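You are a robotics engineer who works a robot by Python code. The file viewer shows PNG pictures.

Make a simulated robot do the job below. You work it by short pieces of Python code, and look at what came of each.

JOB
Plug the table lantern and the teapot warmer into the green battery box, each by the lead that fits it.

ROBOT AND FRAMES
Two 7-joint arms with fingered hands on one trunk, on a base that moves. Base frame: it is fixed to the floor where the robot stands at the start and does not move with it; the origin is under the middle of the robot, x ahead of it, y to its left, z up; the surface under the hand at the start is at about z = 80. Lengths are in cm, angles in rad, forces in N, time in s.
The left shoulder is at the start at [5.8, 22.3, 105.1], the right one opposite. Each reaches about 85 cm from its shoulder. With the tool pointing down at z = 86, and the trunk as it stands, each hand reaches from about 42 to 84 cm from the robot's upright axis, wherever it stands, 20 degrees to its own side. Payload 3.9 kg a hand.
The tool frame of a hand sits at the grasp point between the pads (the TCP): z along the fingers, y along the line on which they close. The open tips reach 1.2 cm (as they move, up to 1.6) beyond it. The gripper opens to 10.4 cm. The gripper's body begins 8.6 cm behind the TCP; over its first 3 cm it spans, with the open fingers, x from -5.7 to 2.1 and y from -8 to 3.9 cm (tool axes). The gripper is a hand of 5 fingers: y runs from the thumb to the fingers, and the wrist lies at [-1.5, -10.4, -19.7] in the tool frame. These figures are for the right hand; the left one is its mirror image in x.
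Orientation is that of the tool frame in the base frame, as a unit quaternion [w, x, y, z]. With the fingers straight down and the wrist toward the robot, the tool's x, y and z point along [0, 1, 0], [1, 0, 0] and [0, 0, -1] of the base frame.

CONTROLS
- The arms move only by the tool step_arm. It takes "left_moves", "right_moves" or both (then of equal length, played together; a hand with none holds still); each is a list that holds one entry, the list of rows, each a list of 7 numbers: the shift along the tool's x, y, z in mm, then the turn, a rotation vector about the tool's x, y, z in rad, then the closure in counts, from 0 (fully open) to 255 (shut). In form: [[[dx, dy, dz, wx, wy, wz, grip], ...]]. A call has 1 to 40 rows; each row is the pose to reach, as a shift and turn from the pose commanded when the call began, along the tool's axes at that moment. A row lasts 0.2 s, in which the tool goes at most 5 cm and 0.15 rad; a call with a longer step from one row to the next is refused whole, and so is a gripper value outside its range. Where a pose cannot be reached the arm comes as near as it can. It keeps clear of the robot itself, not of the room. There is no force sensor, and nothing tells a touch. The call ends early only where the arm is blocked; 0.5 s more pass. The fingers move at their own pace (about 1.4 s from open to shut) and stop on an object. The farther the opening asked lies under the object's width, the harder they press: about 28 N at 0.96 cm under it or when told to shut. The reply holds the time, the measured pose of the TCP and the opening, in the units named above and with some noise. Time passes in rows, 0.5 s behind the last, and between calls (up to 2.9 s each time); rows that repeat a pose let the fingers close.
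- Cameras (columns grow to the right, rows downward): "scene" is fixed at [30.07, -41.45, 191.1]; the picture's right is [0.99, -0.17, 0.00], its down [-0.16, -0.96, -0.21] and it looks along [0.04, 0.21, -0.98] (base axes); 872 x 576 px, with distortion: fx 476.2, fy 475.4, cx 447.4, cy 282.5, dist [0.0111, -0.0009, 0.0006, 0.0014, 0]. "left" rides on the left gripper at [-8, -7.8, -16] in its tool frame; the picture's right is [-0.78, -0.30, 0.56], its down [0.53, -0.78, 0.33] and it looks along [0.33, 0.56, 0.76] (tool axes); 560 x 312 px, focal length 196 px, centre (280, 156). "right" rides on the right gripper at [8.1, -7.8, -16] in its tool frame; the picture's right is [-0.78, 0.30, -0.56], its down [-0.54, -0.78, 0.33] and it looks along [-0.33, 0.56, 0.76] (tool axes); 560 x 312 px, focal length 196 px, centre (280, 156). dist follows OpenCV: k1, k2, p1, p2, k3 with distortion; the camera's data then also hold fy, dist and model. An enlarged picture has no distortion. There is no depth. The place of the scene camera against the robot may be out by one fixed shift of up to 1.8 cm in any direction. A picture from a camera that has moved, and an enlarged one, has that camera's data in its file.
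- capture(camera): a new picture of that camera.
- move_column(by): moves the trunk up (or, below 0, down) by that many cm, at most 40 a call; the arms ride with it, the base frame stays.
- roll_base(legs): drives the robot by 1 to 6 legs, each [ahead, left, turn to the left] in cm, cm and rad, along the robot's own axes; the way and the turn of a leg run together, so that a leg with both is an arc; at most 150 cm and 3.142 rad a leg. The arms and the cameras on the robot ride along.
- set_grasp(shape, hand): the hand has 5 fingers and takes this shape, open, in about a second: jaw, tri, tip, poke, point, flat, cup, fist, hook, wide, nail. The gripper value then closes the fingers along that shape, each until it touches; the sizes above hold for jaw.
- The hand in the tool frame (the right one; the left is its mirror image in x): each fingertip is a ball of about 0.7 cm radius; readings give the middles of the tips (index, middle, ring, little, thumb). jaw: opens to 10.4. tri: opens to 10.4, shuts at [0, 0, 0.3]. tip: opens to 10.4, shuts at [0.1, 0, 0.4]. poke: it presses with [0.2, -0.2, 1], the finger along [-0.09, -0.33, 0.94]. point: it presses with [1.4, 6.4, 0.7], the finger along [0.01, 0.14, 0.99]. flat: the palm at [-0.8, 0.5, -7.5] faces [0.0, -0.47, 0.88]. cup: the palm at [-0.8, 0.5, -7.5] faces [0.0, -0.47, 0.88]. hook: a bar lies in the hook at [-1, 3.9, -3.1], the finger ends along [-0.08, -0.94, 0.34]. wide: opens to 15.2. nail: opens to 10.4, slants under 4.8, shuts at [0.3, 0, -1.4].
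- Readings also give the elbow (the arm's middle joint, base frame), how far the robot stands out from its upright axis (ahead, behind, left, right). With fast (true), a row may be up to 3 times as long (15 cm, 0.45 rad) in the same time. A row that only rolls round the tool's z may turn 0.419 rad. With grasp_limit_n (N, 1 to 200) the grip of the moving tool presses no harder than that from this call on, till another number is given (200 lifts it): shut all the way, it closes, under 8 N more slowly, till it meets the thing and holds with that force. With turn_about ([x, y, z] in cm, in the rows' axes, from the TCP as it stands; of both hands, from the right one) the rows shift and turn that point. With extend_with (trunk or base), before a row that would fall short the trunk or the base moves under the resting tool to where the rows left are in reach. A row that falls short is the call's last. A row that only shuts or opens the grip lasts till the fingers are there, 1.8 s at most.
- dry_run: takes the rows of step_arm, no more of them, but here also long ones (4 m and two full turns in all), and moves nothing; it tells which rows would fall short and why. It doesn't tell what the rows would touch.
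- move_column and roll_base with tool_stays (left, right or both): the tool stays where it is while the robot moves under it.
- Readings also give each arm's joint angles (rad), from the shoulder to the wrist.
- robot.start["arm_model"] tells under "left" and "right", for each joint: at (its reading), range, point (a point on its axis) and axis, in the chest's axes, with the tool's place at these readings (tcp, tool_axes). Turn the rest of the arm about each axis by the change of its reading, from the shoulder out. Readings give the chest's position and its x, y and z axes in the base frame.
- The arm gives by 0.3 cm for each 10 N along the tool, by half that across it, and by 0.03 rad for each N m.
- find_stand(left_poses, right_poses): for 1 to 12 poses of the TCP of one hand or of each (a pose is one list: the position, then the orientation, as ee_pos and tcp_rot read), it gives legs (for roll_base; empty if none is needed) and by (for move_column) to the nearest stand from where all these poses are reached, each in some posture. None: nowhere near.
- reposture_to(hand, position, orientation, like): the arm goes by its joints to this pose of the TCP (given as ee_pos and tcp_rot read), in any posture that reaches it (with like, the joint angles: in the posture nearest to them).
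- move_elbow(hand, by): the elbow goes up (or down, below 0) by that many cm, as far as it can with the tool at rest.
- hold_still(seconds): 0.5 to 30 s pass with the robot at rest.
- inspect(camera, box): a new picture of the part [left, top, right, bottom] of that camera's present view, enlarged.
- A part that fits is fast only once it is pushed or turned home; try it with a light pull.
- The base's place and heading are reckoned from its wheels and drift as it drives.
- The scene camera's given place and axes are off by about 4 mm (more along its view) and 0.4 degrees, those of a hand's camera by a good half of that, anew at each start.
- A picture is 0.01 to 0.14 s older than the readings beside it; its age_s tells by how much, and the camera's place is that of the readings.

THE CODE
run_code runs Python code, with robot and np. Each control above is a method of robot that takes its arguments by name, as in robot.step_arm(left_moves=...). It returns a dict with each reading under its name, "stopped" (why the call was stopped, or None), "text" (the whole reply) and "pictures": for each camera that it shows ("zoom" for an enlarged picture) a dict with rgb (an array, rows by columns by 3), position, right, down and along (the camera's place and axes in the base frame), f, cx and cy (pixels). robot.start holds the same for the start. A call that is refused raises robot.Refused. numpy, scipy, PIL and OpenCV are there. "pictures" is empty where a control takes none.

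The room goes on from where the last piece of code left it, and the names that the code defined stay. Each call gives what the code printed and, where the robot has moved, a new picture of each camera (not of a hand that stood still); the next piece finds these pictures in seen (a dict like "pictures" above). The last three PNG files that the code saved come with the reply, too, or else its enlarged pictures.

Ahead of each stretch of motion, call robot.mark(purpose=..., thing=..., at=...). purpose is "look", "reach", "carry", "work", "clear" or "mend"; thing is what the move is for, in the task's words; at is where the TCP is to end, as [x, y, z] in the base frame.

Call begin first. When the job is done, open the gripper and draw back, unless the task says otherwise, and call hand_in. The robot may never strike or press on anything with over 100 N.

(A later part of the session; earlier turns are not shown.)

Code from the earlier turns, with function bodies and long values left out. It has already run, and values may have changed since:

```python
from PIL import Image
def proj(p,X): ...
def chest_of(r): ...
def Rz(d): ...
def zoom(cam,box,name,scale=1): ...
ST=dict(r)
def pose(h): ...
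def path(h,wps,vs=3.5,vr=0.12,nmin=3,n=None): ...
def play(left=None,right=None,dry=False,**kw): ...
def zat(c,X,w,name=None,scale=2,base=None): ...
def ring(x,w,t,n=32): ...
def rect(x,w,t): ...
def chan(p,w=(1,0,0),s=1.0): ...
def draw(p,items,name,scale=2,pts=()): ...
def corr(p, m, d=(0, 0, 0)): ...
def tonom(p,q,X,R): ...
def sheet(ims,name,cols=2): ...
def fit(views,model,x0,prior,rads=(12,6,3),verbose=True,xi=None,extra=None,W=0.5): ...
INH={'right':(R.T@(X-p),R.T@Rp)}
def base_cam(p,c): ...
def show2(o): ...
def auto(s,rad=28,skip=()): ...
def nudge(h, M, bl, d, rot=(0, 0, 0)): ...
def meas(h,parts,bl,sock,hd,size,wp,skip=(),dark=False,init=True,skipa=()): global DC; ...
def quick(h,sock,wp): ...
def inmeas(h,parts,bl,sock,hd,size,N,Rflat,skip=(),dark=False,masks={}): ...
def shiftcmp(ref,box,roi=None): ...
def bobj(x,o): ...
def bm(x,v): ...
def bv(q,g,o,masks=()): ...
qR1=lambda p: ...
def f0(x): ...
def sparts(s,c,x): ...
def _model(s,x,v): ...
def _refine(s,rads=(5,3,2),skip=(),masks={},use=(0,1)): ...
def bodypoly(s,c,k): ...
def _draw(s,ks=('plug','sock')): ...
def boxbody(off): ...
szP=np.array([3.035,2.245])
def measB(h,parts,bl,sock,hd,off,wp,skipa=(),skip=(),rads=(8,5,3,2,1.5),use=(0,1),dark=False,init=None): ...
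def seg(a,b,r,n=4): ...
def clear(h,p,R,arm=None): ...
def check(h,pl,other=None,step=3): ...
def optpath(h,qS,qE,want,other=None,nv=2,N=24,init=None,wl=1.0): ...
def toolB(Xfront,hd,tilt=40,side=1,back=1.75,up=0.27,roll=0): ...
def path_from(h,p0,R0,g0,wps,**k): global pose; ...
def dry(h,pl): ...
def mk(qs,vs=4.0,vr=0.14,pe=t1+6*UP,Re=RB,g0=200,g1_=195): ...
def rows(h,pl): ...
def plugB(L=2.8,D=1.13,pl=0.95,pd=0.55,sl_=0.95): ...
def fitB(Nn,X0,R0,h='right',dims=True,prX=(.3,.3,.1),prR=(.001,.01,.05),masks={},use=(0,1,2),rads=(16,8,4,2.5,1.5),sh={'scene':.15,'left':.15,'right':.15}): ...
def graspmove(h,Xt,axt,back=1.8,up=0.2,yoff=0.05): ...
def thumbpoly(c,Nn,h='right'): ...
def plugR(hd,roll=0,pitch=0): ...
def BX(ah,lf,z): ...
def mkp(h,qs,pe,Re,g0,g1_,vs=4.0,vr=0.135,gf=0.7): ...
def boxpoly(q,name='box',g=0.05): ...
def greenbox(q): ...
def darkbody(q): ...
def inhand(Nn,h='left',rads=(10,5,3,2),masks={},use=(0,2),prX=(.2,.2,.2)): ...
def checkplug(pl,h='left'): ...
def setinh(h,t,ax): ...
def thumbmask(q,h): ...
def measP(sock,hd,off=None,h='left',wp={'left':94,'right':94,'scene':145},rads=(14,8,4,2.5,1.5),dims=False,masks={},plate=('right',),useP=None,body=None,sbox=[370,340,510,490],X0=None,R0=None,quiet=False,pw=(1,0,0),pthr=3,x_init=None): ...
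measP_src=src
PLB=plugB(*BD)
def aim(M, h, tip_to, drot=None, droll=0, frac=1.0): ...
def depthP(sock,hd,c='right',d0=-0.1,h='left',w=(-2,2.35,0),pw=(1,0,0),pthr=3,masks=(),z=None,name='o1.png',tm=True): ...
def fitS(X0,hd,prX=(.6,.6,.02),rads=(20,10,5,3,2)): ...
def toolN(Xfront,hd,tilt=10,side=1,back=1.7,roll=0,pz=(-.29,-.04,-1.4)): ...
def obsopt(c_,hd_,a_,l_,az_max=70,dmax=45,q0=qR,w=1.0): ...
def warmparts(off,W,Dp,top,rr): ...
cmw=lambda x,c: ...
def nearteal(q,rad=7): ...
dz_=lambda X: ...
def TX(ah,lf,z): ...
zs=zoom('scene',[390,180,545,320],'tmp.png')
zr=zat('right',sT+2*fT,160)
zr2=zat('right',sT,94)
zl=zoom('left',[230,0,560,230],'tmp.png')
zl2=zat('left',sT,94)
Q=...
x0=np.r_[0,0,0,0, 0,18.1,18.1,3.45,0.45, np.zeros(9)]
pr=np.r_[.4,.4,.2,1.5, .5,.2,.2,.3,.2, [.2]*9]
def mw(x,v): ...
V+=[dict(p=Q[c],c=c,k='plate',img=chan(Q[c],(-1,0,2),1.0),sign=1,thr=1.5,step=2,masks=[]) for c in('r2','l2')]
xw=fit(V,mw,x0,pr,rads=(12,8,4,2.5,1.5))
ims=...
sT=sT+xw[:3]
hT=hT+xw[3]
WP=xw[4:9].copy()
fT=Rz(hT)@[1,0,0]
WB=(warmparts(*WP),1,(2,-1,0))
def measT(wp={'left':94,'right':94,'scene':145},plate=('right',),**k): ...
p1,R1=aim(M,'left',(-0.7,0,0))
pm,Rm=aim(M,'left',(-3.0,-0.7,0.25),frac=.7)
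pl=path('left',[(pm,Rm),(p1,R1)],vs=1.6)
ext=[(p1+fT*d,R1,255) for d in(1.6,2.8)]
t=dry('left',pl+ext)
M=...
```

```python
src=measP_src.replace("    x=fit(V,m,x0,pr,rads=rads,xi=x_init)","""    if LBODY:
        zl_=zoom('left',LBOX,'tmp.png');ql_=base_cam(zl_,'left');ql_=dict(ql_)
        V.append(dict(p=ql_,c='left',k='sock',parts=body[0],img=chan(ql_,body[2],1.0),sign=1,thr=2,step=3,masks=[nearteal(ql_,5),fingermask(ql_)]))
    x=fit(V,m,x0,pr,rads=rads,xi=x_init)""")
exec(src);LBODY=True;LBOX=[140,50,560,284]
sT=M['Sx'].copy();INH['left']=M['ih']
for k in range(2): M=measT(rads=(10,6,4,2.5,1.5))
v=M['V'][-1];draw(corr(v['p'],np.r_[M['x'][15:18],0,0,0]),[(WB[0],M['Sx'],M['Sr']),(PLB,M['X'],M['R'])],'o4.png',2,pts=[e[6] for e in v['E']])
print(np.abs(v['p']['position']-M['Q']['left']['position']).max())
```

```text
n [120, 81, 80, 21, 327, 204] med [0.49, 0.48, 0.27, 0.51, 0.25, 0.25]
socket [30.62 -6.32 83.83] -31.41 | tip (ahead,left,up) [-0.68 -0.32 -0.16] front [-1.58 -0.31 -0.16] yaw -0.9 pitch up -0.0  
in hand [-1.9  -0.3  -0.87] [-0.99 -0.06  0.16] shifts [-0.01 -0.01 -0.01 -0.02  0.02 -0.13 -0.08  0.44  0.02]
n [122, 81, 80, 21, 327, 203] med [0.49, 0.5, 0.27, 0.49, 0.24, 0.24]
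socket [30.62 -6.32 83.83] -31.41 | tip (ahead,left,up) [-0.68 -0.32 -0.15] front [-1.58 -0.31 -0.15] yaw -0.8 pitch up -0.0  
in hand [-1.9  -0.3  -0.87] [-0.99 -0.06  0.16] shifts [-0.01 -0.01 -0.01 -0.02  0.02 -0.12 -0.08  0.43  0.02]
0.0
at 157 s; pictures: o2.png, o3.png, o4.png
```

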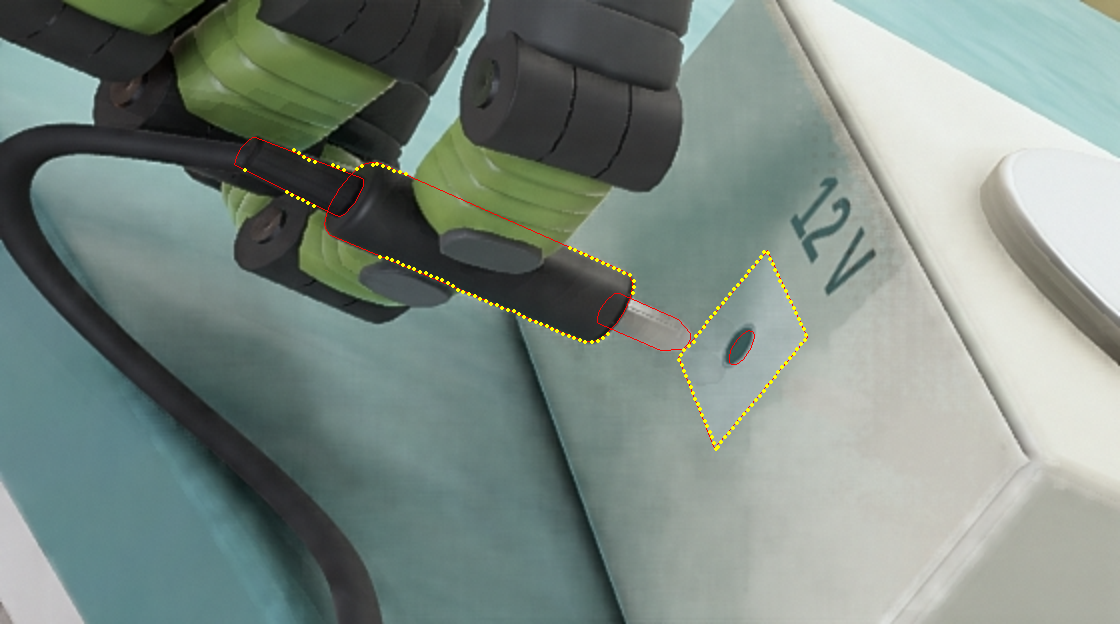

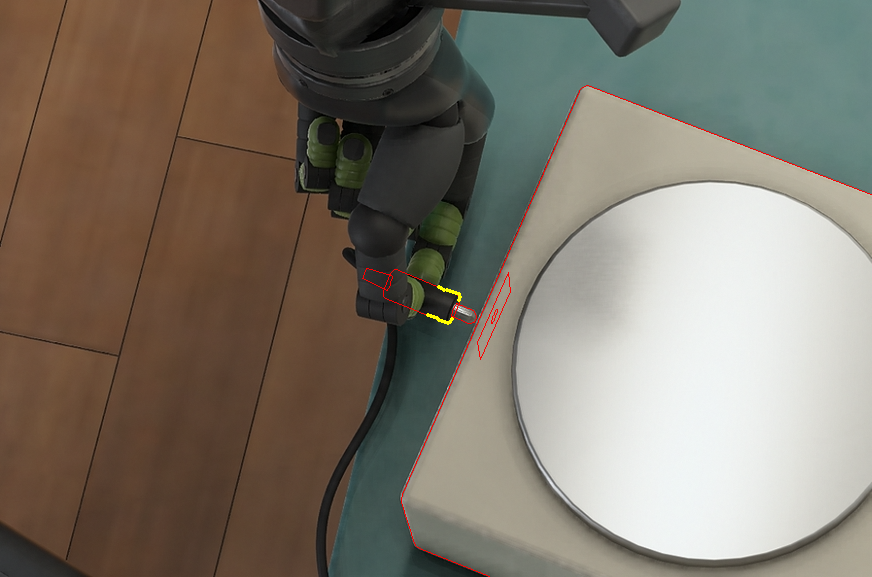

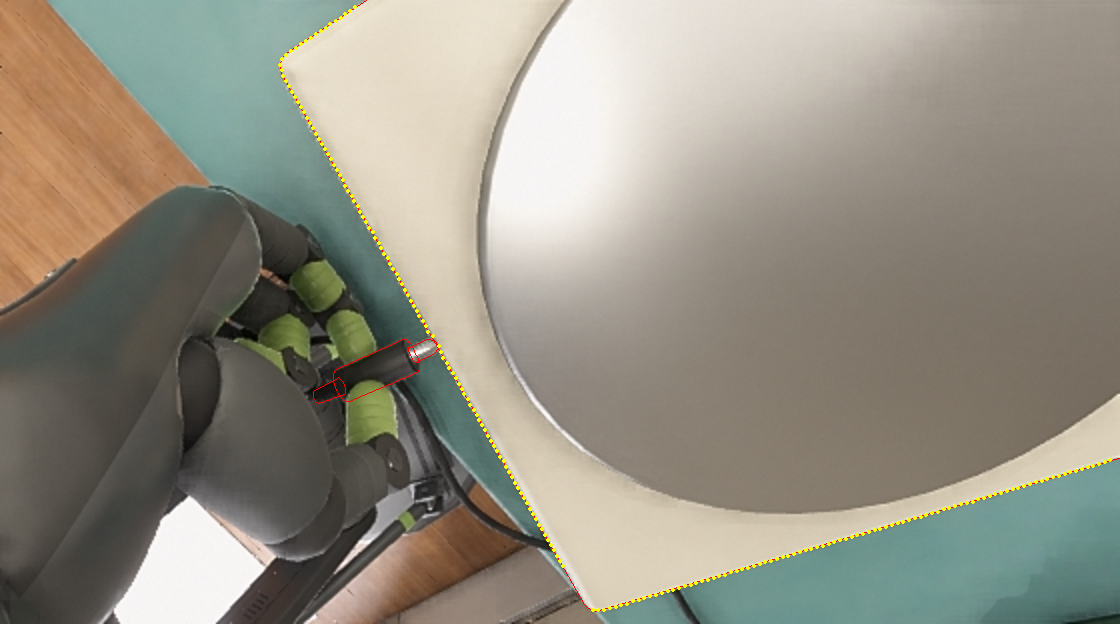

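```python
sT=M['Sx'].copy();hT=-31.41;fT=Rz(hT)@[1,0,0];lT=Rz(hT)@[0,1,0]
p1,R1=aim(M,'left',(-0.22,0,0),drot=(0,0,1.0))
robot.mark(purpose='work',thing='black lead, second plug into the teapot warmer',at=[float(x) for x in p1+1.15*fT])
r=play(left=path('left',[(p1,R1)],n=3));print(ST['left_fingertips'])
M=measT(rads=(10,6,4,2.5,1.5))
```

```text
left rows 3 err [ 0.02  0.09 -0.01] [-0.08 -0.18 -0.  ]
["left joints allow a turn about the tool's z of: [6.283, -1.222]"]
clock 157.9; stopped None; 
left [27.82, -5.25, 83.06] [-0.048, 0.188, 0.893, -0.407] open 0.65 idx [-0.4, 0.92, -1.44] th [-0.27, -1.34, -1.52] 
   q [-0.602, 0.888, 0.25, 2.089, 0.997, -1.326, 2.121] elbow [ -0.66  28.39 107.87]
right [11.53, -41.02, 97.88] [0.291, 0.526, 0.735, 0.314] open 2.41 idx [-0.07, 1.78, 0.4] th [0.04, -1.93, 0.33] 
   q [0.532, 0.937, -1.223, 2.142, -1.258, -0.18, 1.977] elbow [-12.5  -69.14 107.61]
[[-0.4, 0.92, -1.44], [0.76, -0.17, -5.94], [2.47, -0.44, -6.64], [3.7, -0.55, -7.12], [-0.27, -1.34, -1.52]]
n [116, 79, 73, 22, 327, 199] med [0.51, 0.43, 0.22, 0.56, 0.24, 0.24]
socket [30.6  -6.29 84.04] -31.42 | tip (ahead,left,up) [-0.29  0.12 -0.02] front [-1.19  0.12 -0.02] yaw -0.1 pitch up -0.2  
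in hand [-1.9  -0.3  -0.87] [-0.98 -0.06  0.17] shifts [-0.   -0.01  0.    0.07 -0.17 -0.11 -0.09  0.36 -0.14]
at 158 s; pictures: scene, left, o1.png, o2.png, o3.png
```

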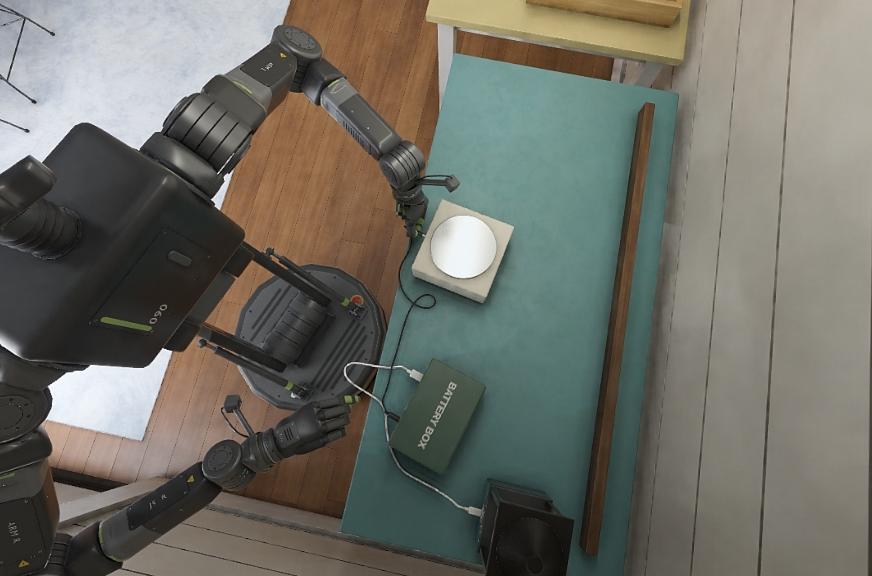

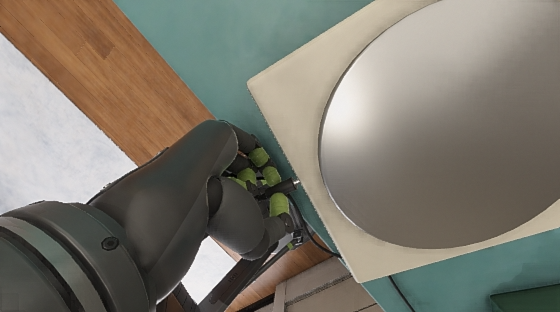

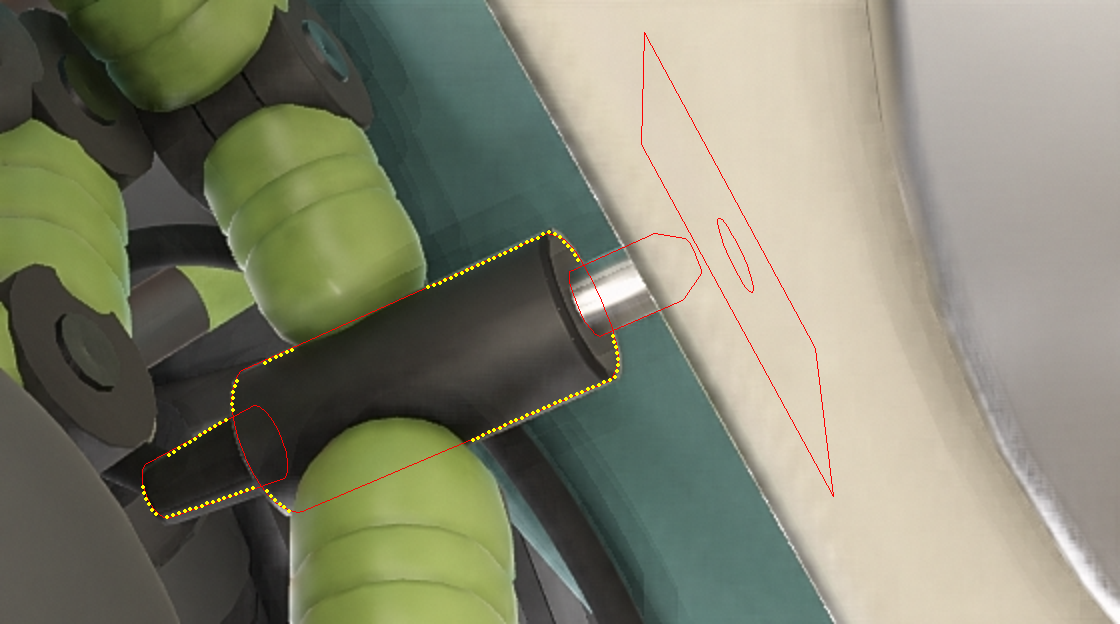

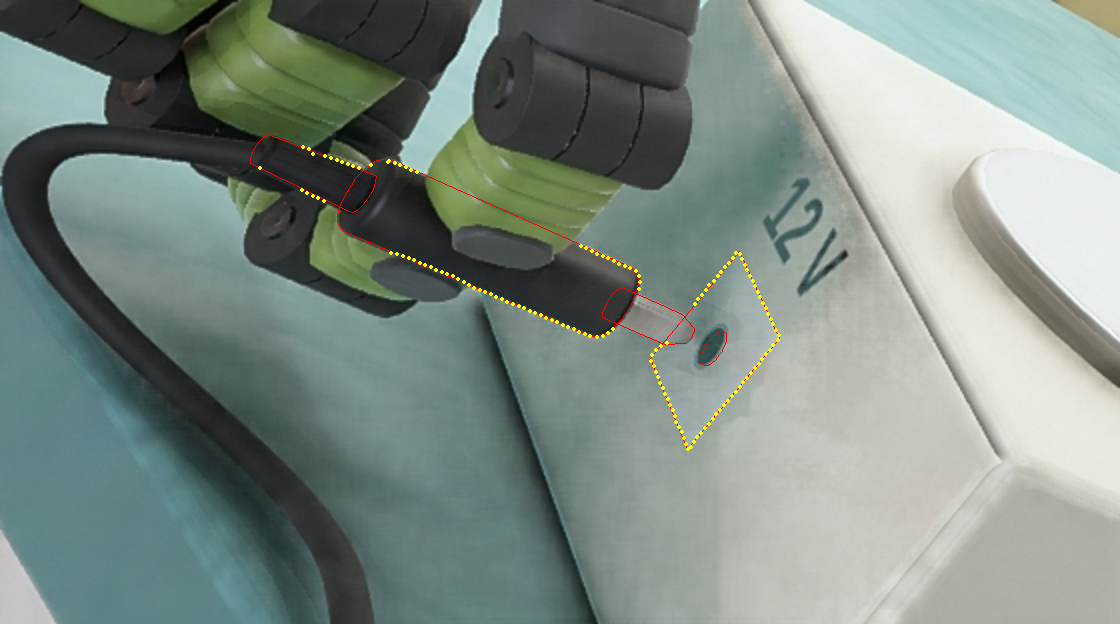

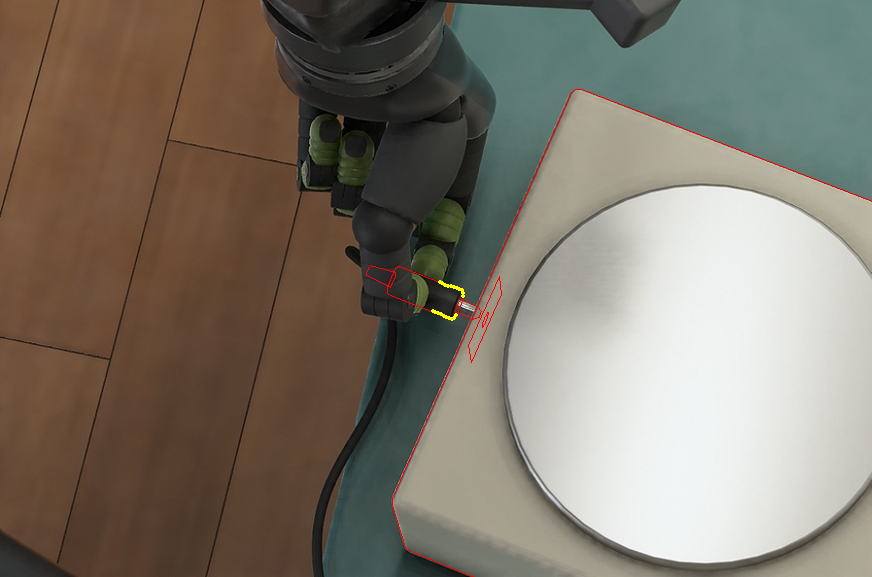

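```python
zw1=zoom('scene',[390,180,545,320],'tmp.png')
INH['left']=M['ih'];sT=M['Sx'].copy();Sr=M['Sr'];p,R=pose('left')
pl=[(p+Sr@np.array(d),R,255) for d in((0.08,-.09,.02),(.25,-.1,.02),(.45,-.1,.02),(.65,-.1,.02))]
r=play(left=pl);print(ST['left_fingertips'])
M=measT(rads=(12,6,4,2.5,1.5))
z=M['N']['right'];q=M['Q']['right'];u,v=proj(q,M['Sx']).astype(int)
Image.fromarray(z['rgb'][v-60:v+50,u-80:u+60]).resize((1120,880),Image.BICUBIC).save('r.png')
```

```text
left rows 4 err [-0.07  0.12  0.02] [0.13 0.13 0.05]
["left joints allow a turn about the tool's z of: [6.283, -1.222]"]
clock 159.1; stopped None; 
left [28.25, -5.55, 83.1] [-0.049, 0.187, 0.893, -0.406] open 0.66 idx [-0.4, 0.92, -1.44] th [-0.24, -1.33, -1.58] 
   q [-0.571, 0.895, 0.23, 2.075, 1.002, -1.335, 2.126] elbow [  0.13  28.12 107.58]
right [11.49, -40.98, 97.9] [0.291, 0.526, 0.735, 0.314] open 2.41 idx [-0.07, 1.78, 0.4] th [0.04, -1.93, 0.33] 
   q [0.532, 0.937, -1.223, 2.142, -1.258, -0.18, 1.977] elbow [-12.5  -69.14 107.61]
[[-0.4, 0.92, -1.44], [0.76, -0.17, -5.94], [2.47, -0.44, -6.64], [3.7, -0.55, -7.12], [-0.24, -1.33, -1.58]]
n [98, 73, 62, 21, 326, 198] med [0.5, 0.48, 0.23, 0.73, 0.22, 0.22]
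socket [30.67 -6.35 83.88] -31.4 | tip (ahead,left,up) [ 0.19 -0.01  0.  ] front [-0.71  0.02  0.02] yaw -1.9 pitch up -1.1  
in hand [-1.82 -0.3  -0.85] [-0.98 -0.07  0.2 ] shifts [-0.01 -0.01 -0.01  0.02 -0.   -0.06 -0.01  0.44 -0.01]
at 159 s; pictures: scene, left, o2.png, o3.png, r.png
```

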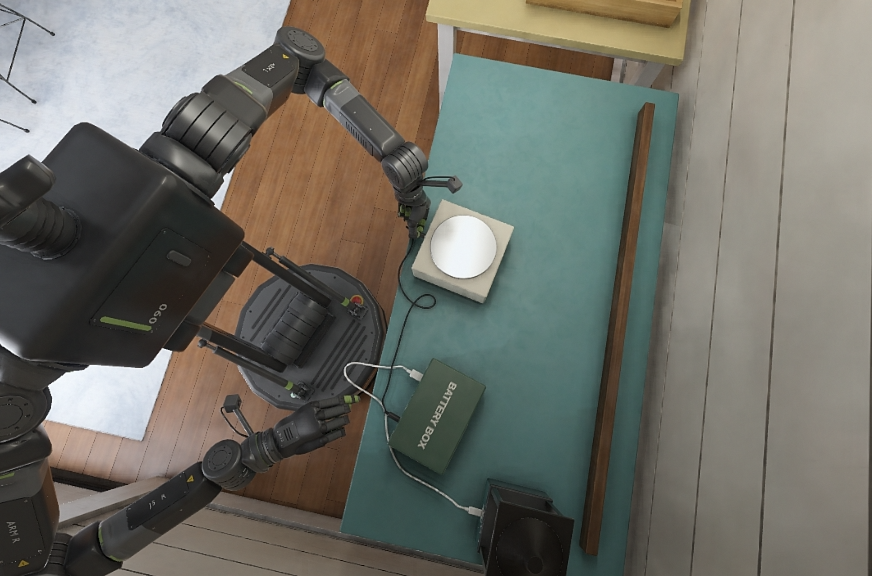

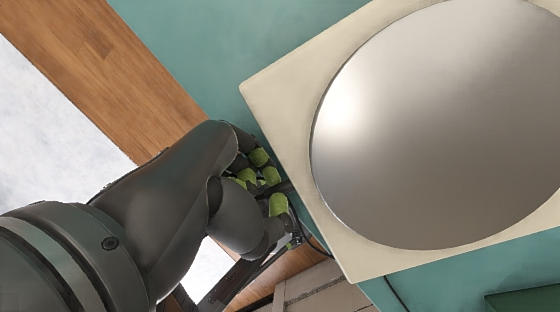

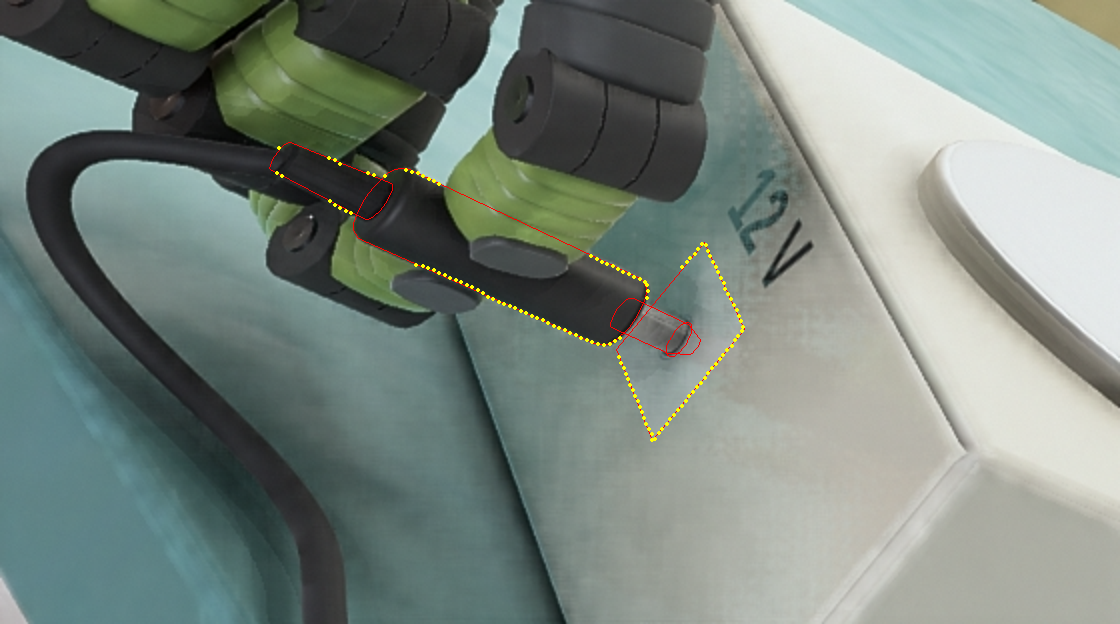

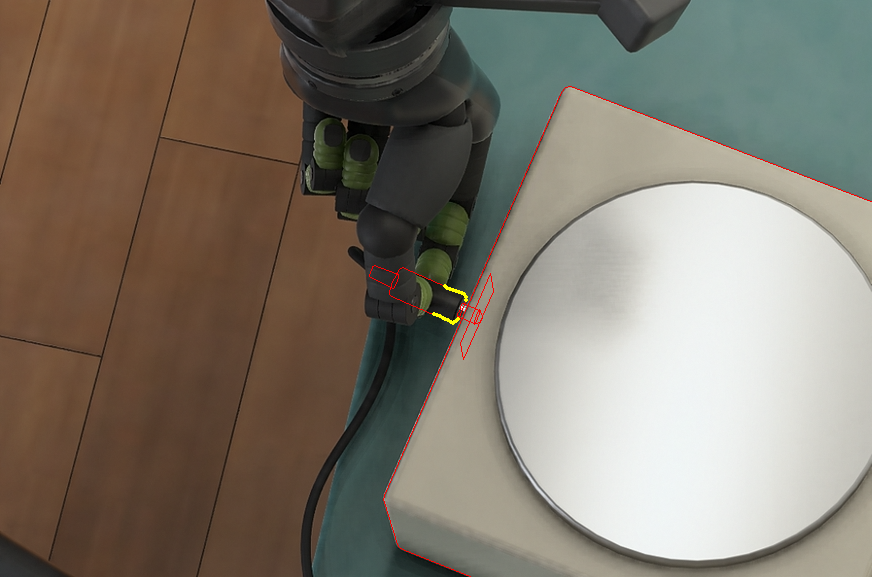

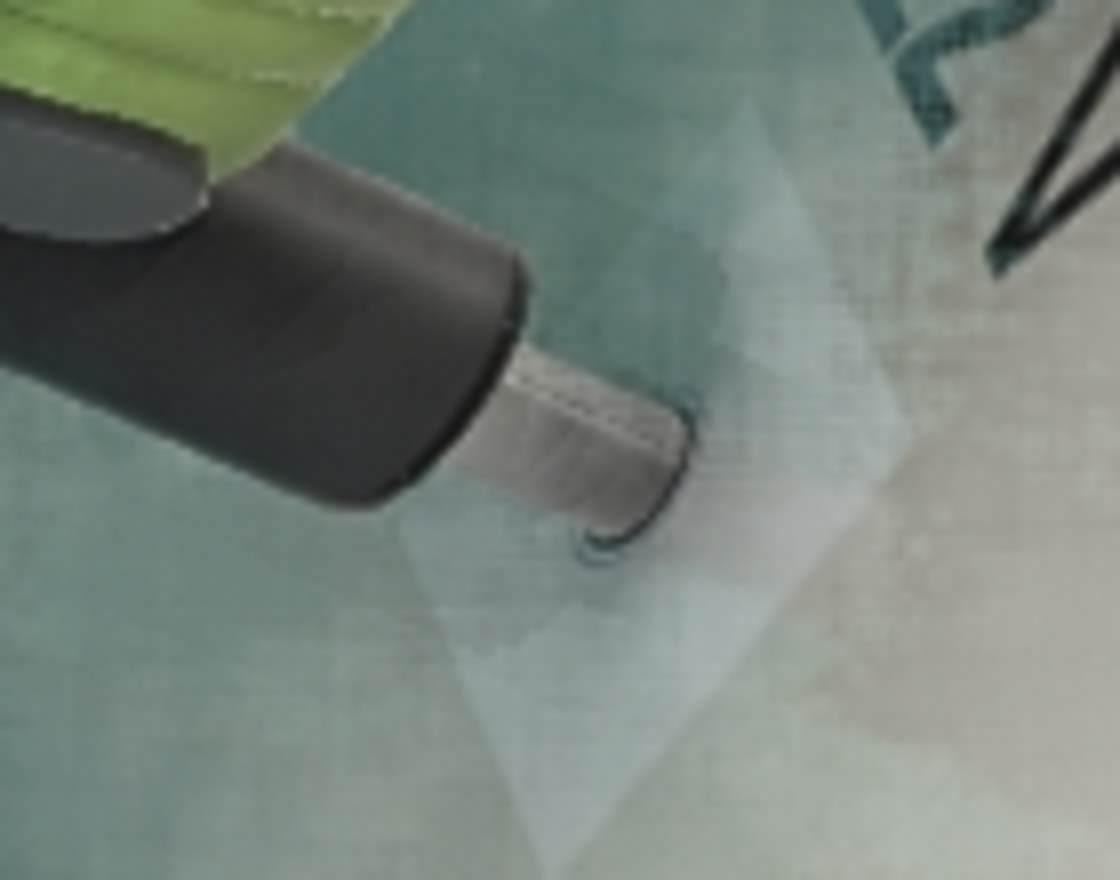

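```python
INH['left']=M['ih'];sT=M['Sx'].copy();Sr=M['Sr'];p,R=pose('left')
pl=[(p+Sr@np.array(d),R,255) for d in((0.05,-.06,-.03),(.2,-.09,-.04),(.4,-.1,-.04),(.6,-.1,-.04),(.75,-.1,-.04))]
r=play(left=pl,grasp_limit_n=15);print(ST['left_fingertips'])
M=measT(rads=(14,8,4,2.5,1.5))
shiftcmp(zw1,[390,180,545,320],(330,60,660,520))
```

```text
left rows 5 err [-0.32  0.06 -0.06] [ 0.02  0.1  -0.05]
["left joints allow a turn about the tool's z of: [6.283, -1.222]"]
clock 160.4; stopped None; 
left [28.52, -5.97, 83.0] [-0.05, 0.187, 0.893, -0.406] open 0.51 idx [-0.27, 0.87, -1.26] th [-0.11, -1.21, -1.6] 
   q [-0.539, 0.899, 0.209, 2.059, 1.004, -1.342, 2.126] elbow [  0.64  28.2  107.38]
right [11.53, -41.06, 97.92] [0.291, 0.526, 0.735, 0.314] open 2.41 idx [-0.07, 1.78, 0.4] th [0.04, -1.93, 0.33] 
   q [0.532, 0.935, -1.223, 2.138, -1.258, -0.178, 1.979] elbow [-12.8  -68.96 107.9 ]
[[-0.27, 0.87, -1.26], [0.76, -0.17, -5.94], [2.47, -0.44, -6.64], [3.7, -0.55, -7.12], [-0.11, -1.21, -1.6]]
n [83, 73, 54, 16, 327, 169] med [0.54, 0.52, 0.23, 0.87, 0.23, 0.23]
socket [30.68 -6.28 83.98] -31.4 | tip (ahead,left,up) [ 0.47 -0.   -0.  ] front [-0.42  0.02 -0.04] yaw -1.5 pitch up 2.5  
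in hand [-1.67 -0.31 -0.94] [-0.98 -0.11  0.15] shifts [-0.   -0.01  0.    0.1  -0.1   0.01 -0.02  0.35 -0.06]
shift cm (right,down) [0. 0.] turn deg 0.02 cc 0.999
at 160 s; pictures: scene, left, o2.png, o3.png, tmp.png
```

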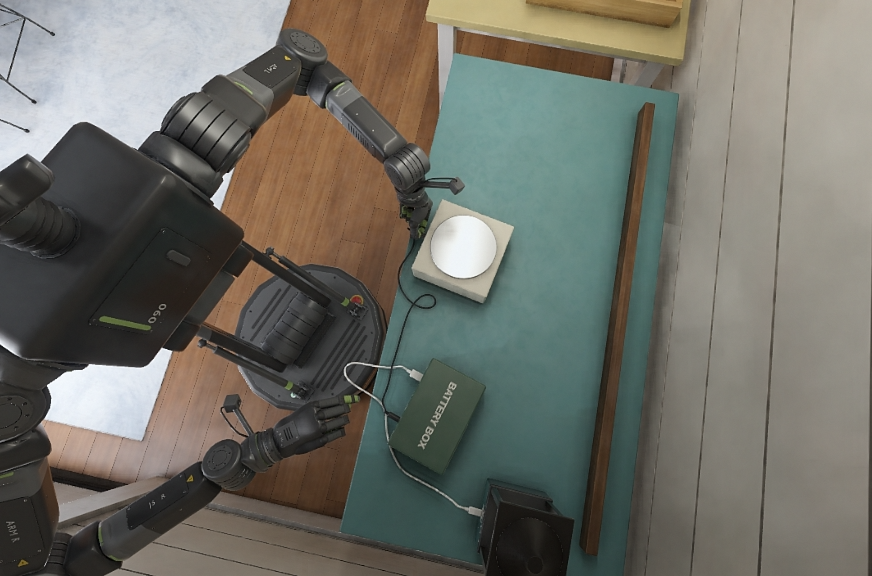

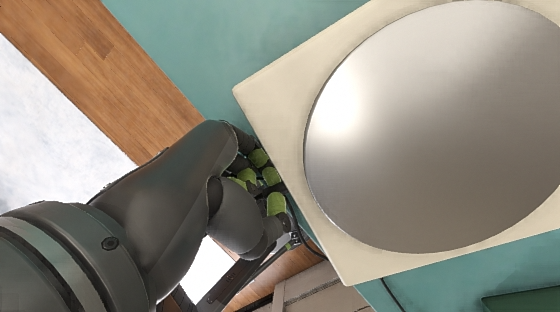

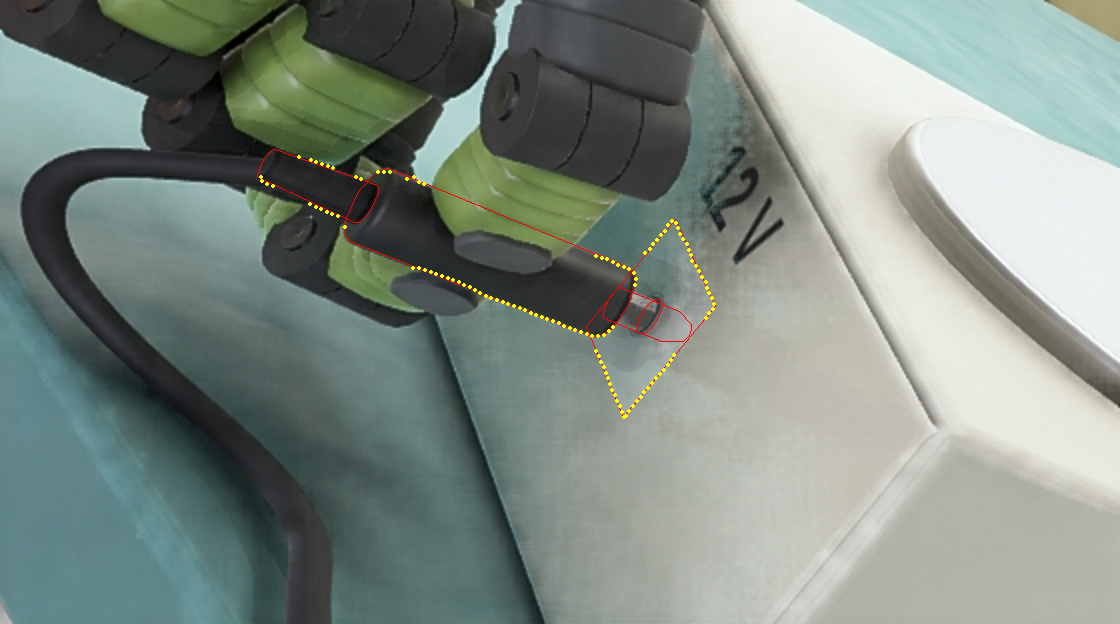

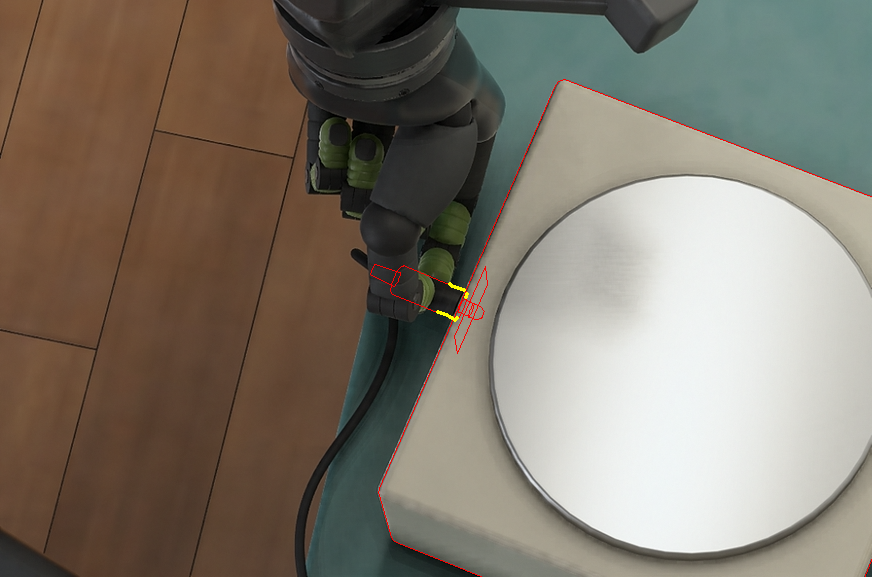

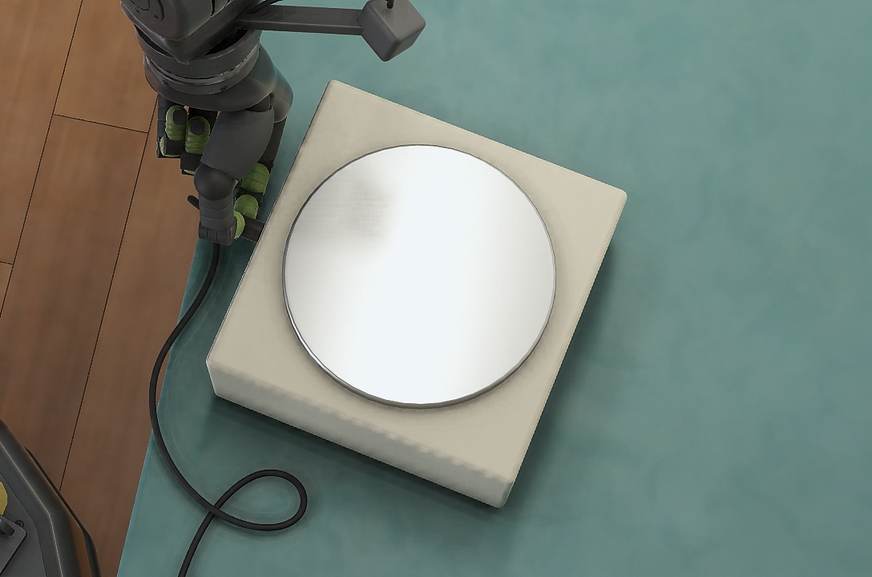

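```python
INH['left']=M['ih'];sT=M['Sx'].copy();Sr=M['Sr'];p,R=pose('left')
pl=[(p+Sr@np.array(d),R,255) for d in((0.1,-.03,.06),(.3,-.05,.09),(.48,-.05,.09),(.62,-.05,.09))]
r=play(left=pl);print(ST['left_fingertips'])
dT=lambda **k:depthP(sT,hT,w=(0,1,0),pw=(-1,0,2),pthr=1.5,**k)
x=dT(d0=-.1)
shiftcmp(zw1,[390,180,545,320],(330,60,660,520))
z=zat('right',sT,94);q=base_cam(z,'right');u,v=proj(q,sT).astype(int)
Image.fromarray(z['rgb'][v-60:v+50,u-80:u+60]).resize((1120,880),Image.BICUBIC).save('r.png');import os;Image.open('o1.png').save('o2.png')
```

```text
left rows 4 err [-0.07  0.11  0.1 ] [0.01 0.05 0.1 ]
["left joints allow a turn about the tool's z of: [6.283, -1.222]"]
clock 161.5; stopped None; 
left [28.95, -6.23, 83.19] [-0.05, 0.186, 0.893, -0.406] open 0.5 idx [-0.43, 0.87, -1.26] th [-0.11, -1.21, -1.6] 
   q [-0.515, 0.904, 0.195, 2.047, 1.007, -1.349, 2.128] elbow [  0.8   27.93 107.41]
right [11.51, -41.07, 97.93] [0.291, 0.526, 0.735, 0.314] open 2.41 idx [-0.07, 1.78, 0.4] th [0.04, -1.93, 0.33] 
   q [0.534, 0.935, -1.223, 2.138, -1.258, -0.178, 1.979] elbow [-12.8  -68.96 107.9 ]
[[-0.43, 0.87, -1.26], [0.76, -0.17, -5.94], [2.47, -0.44, -6.64], [3.7, -0.55, -7.12], [-0.11, -1.21, -1.6]]
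n [79, 106] med [0.22, 0.34]
gap -0.00 yaw -0.1 pitch 0.4 sd [0.03 2.82 1.07] socket [30.84 -6.2  83.77]
shift cm (right,down) [0.05 0.02] turn deg -0.0 cc 0.999
at 161 s; pictures: scene, left, tmp.png, r.png, o2.png
```

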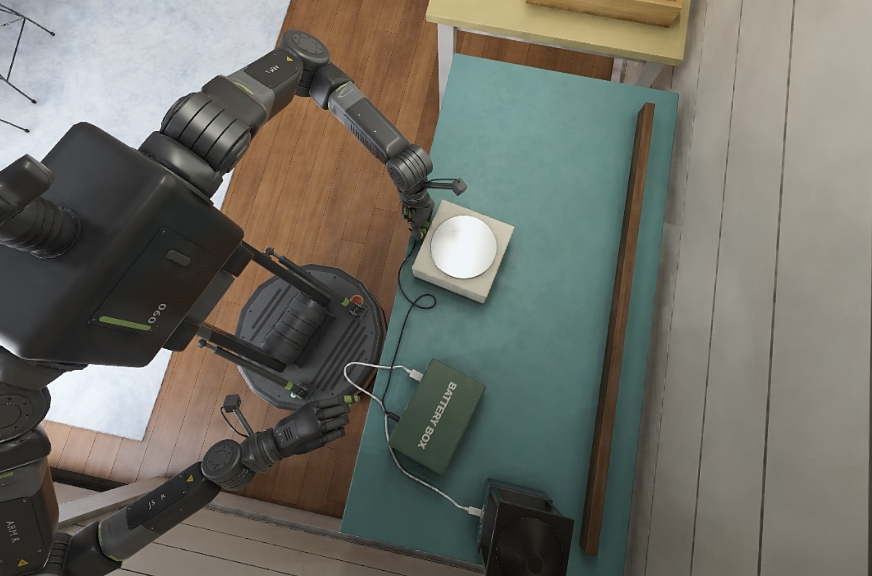

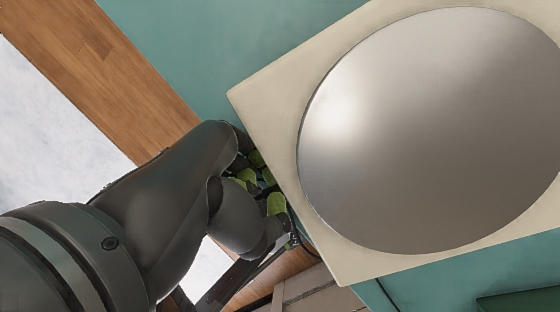

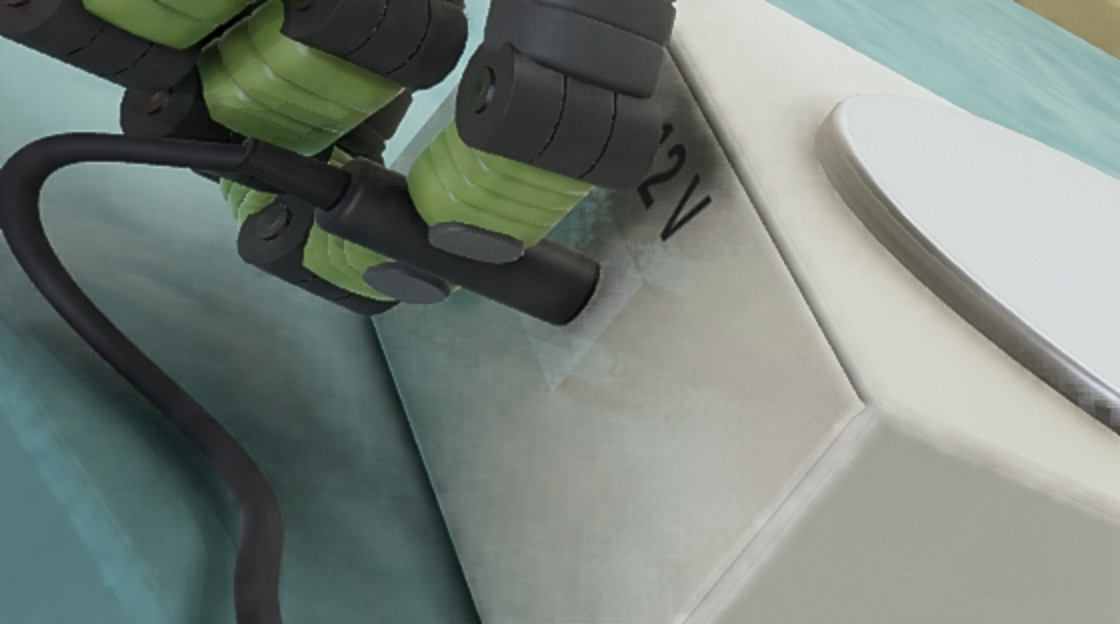

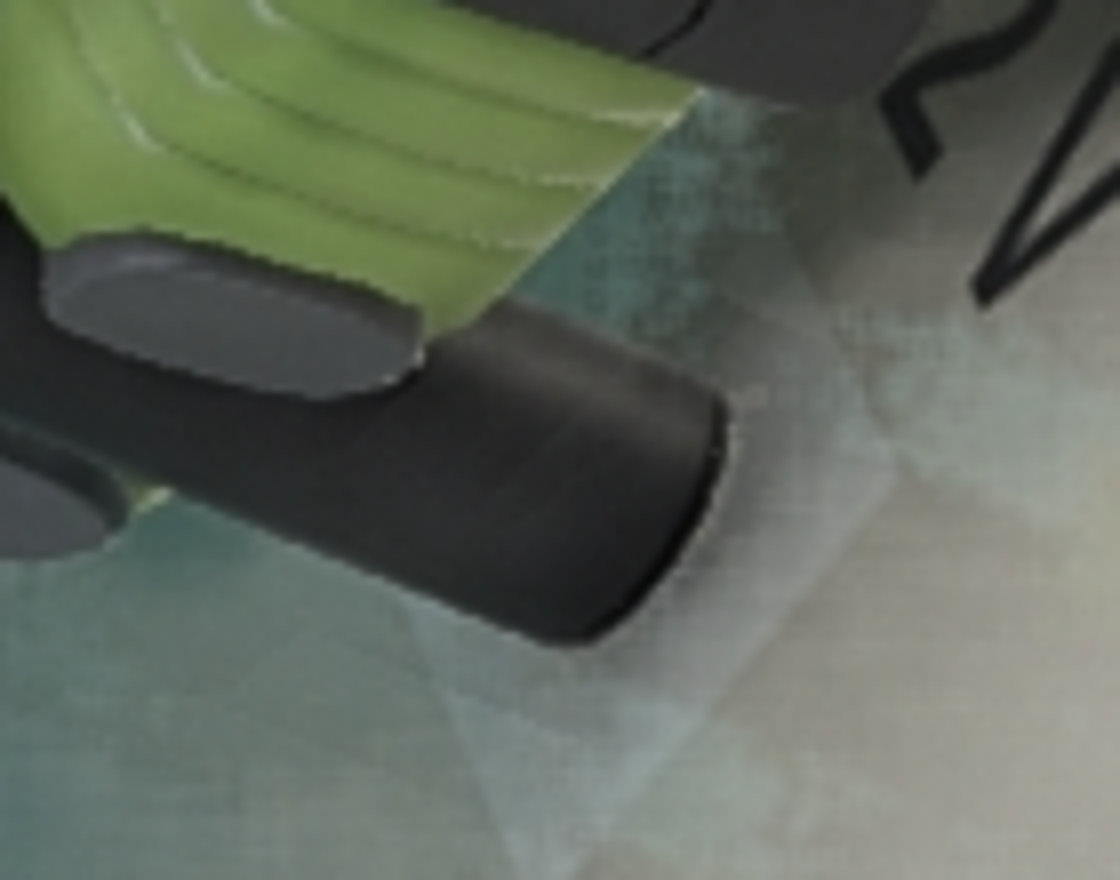

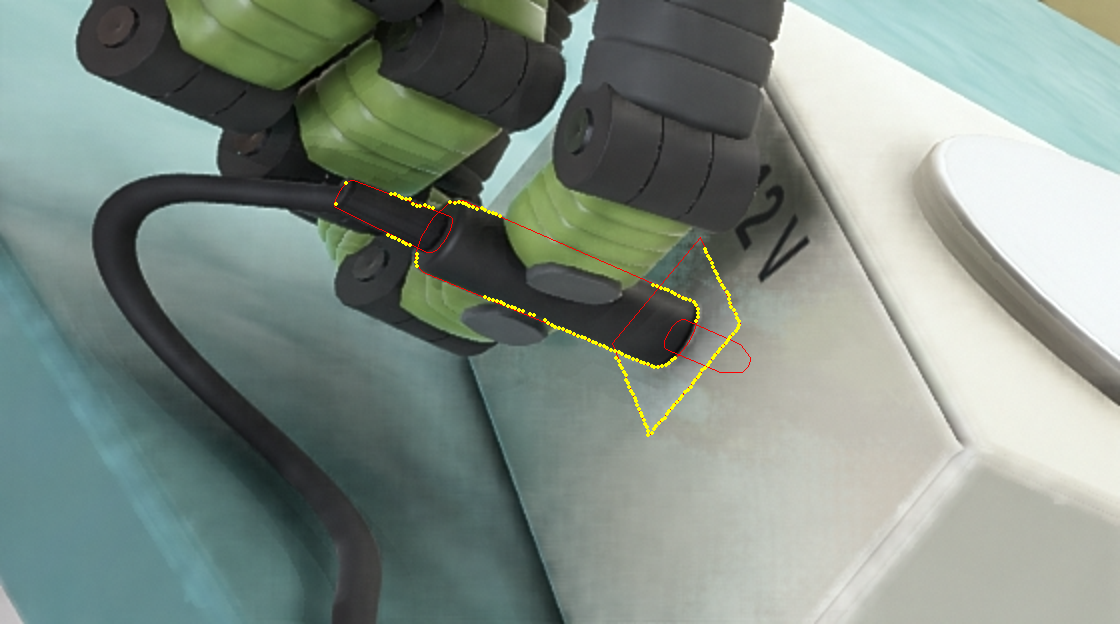

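```python
p,R=pose('left');Sr=Rz(hT);zw2=zoom('scene',[390,180,545,320],'tmp.png')
robot.mark(purpose='work',thing='black plug in the teapot warmer, light pull',at=[float(v) for v in p-1.15*Sr[:,0]])
r=play(left=[(p+Sr@np.array([d,0,0]),R,255) for d in(-.3,-.65,-.95,-1.15)]);print(ST['left_fingertips'])
shiftcmp(zw2,[390,180,545,320],(330,60,660,520))
x=dT(d0=-.05)
```

```text
left rows 4 err [ 0.75 -0.36 -0.11] [-0.18 -0.38 -0.06]
["left joints allow a turn about the tool's z of: [6.283, -1.222]"]
clock 162.7; stopped None; 
left [28.72, -5.99, 83.08] [-0.047, 0.188, 0.893, -0.407] open 0.45 idx [-0.52, 0.77, -1.34] th [-0.38, -1.16, -1.54] 
   q [-0.55, 0.897, 0.22, 2.068, 1.002, -1.339, 2.126] elbow [  0.32  28.2  107.46]
right [11.52, -41.06, 97.89] [0.289, 0.526, 0.736, 0.313] open 2.41 idx [-0.07, 1.78, 0.4] th [0.04, -1.93, 0.33] 
   q [0.532, 0.937, -1.223, 2.142, -1.258, -0.18, 1.977] elbow [-12.96 -68.97 108.04]
[[-0.52, 0.77, -1.34], [0.76, -0.17, -5.94], [2.47, -0.44, -6.64], [3.7, -0.55, -7.12], [-0.38, -1.16, -1.54]]
shift cm (right,down) [ 0. -0.] turn deg -0.01 cc 0.999
n [88, 108] med [0.23, 0.48]
gap -0.02 yaw -0.7 pitch 0.1 sd [0.03 3.42 1.27] socket [30.91 -6.23 83.96]
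at 163 s; pictures: scene, left, tmp.png, o1.png
```

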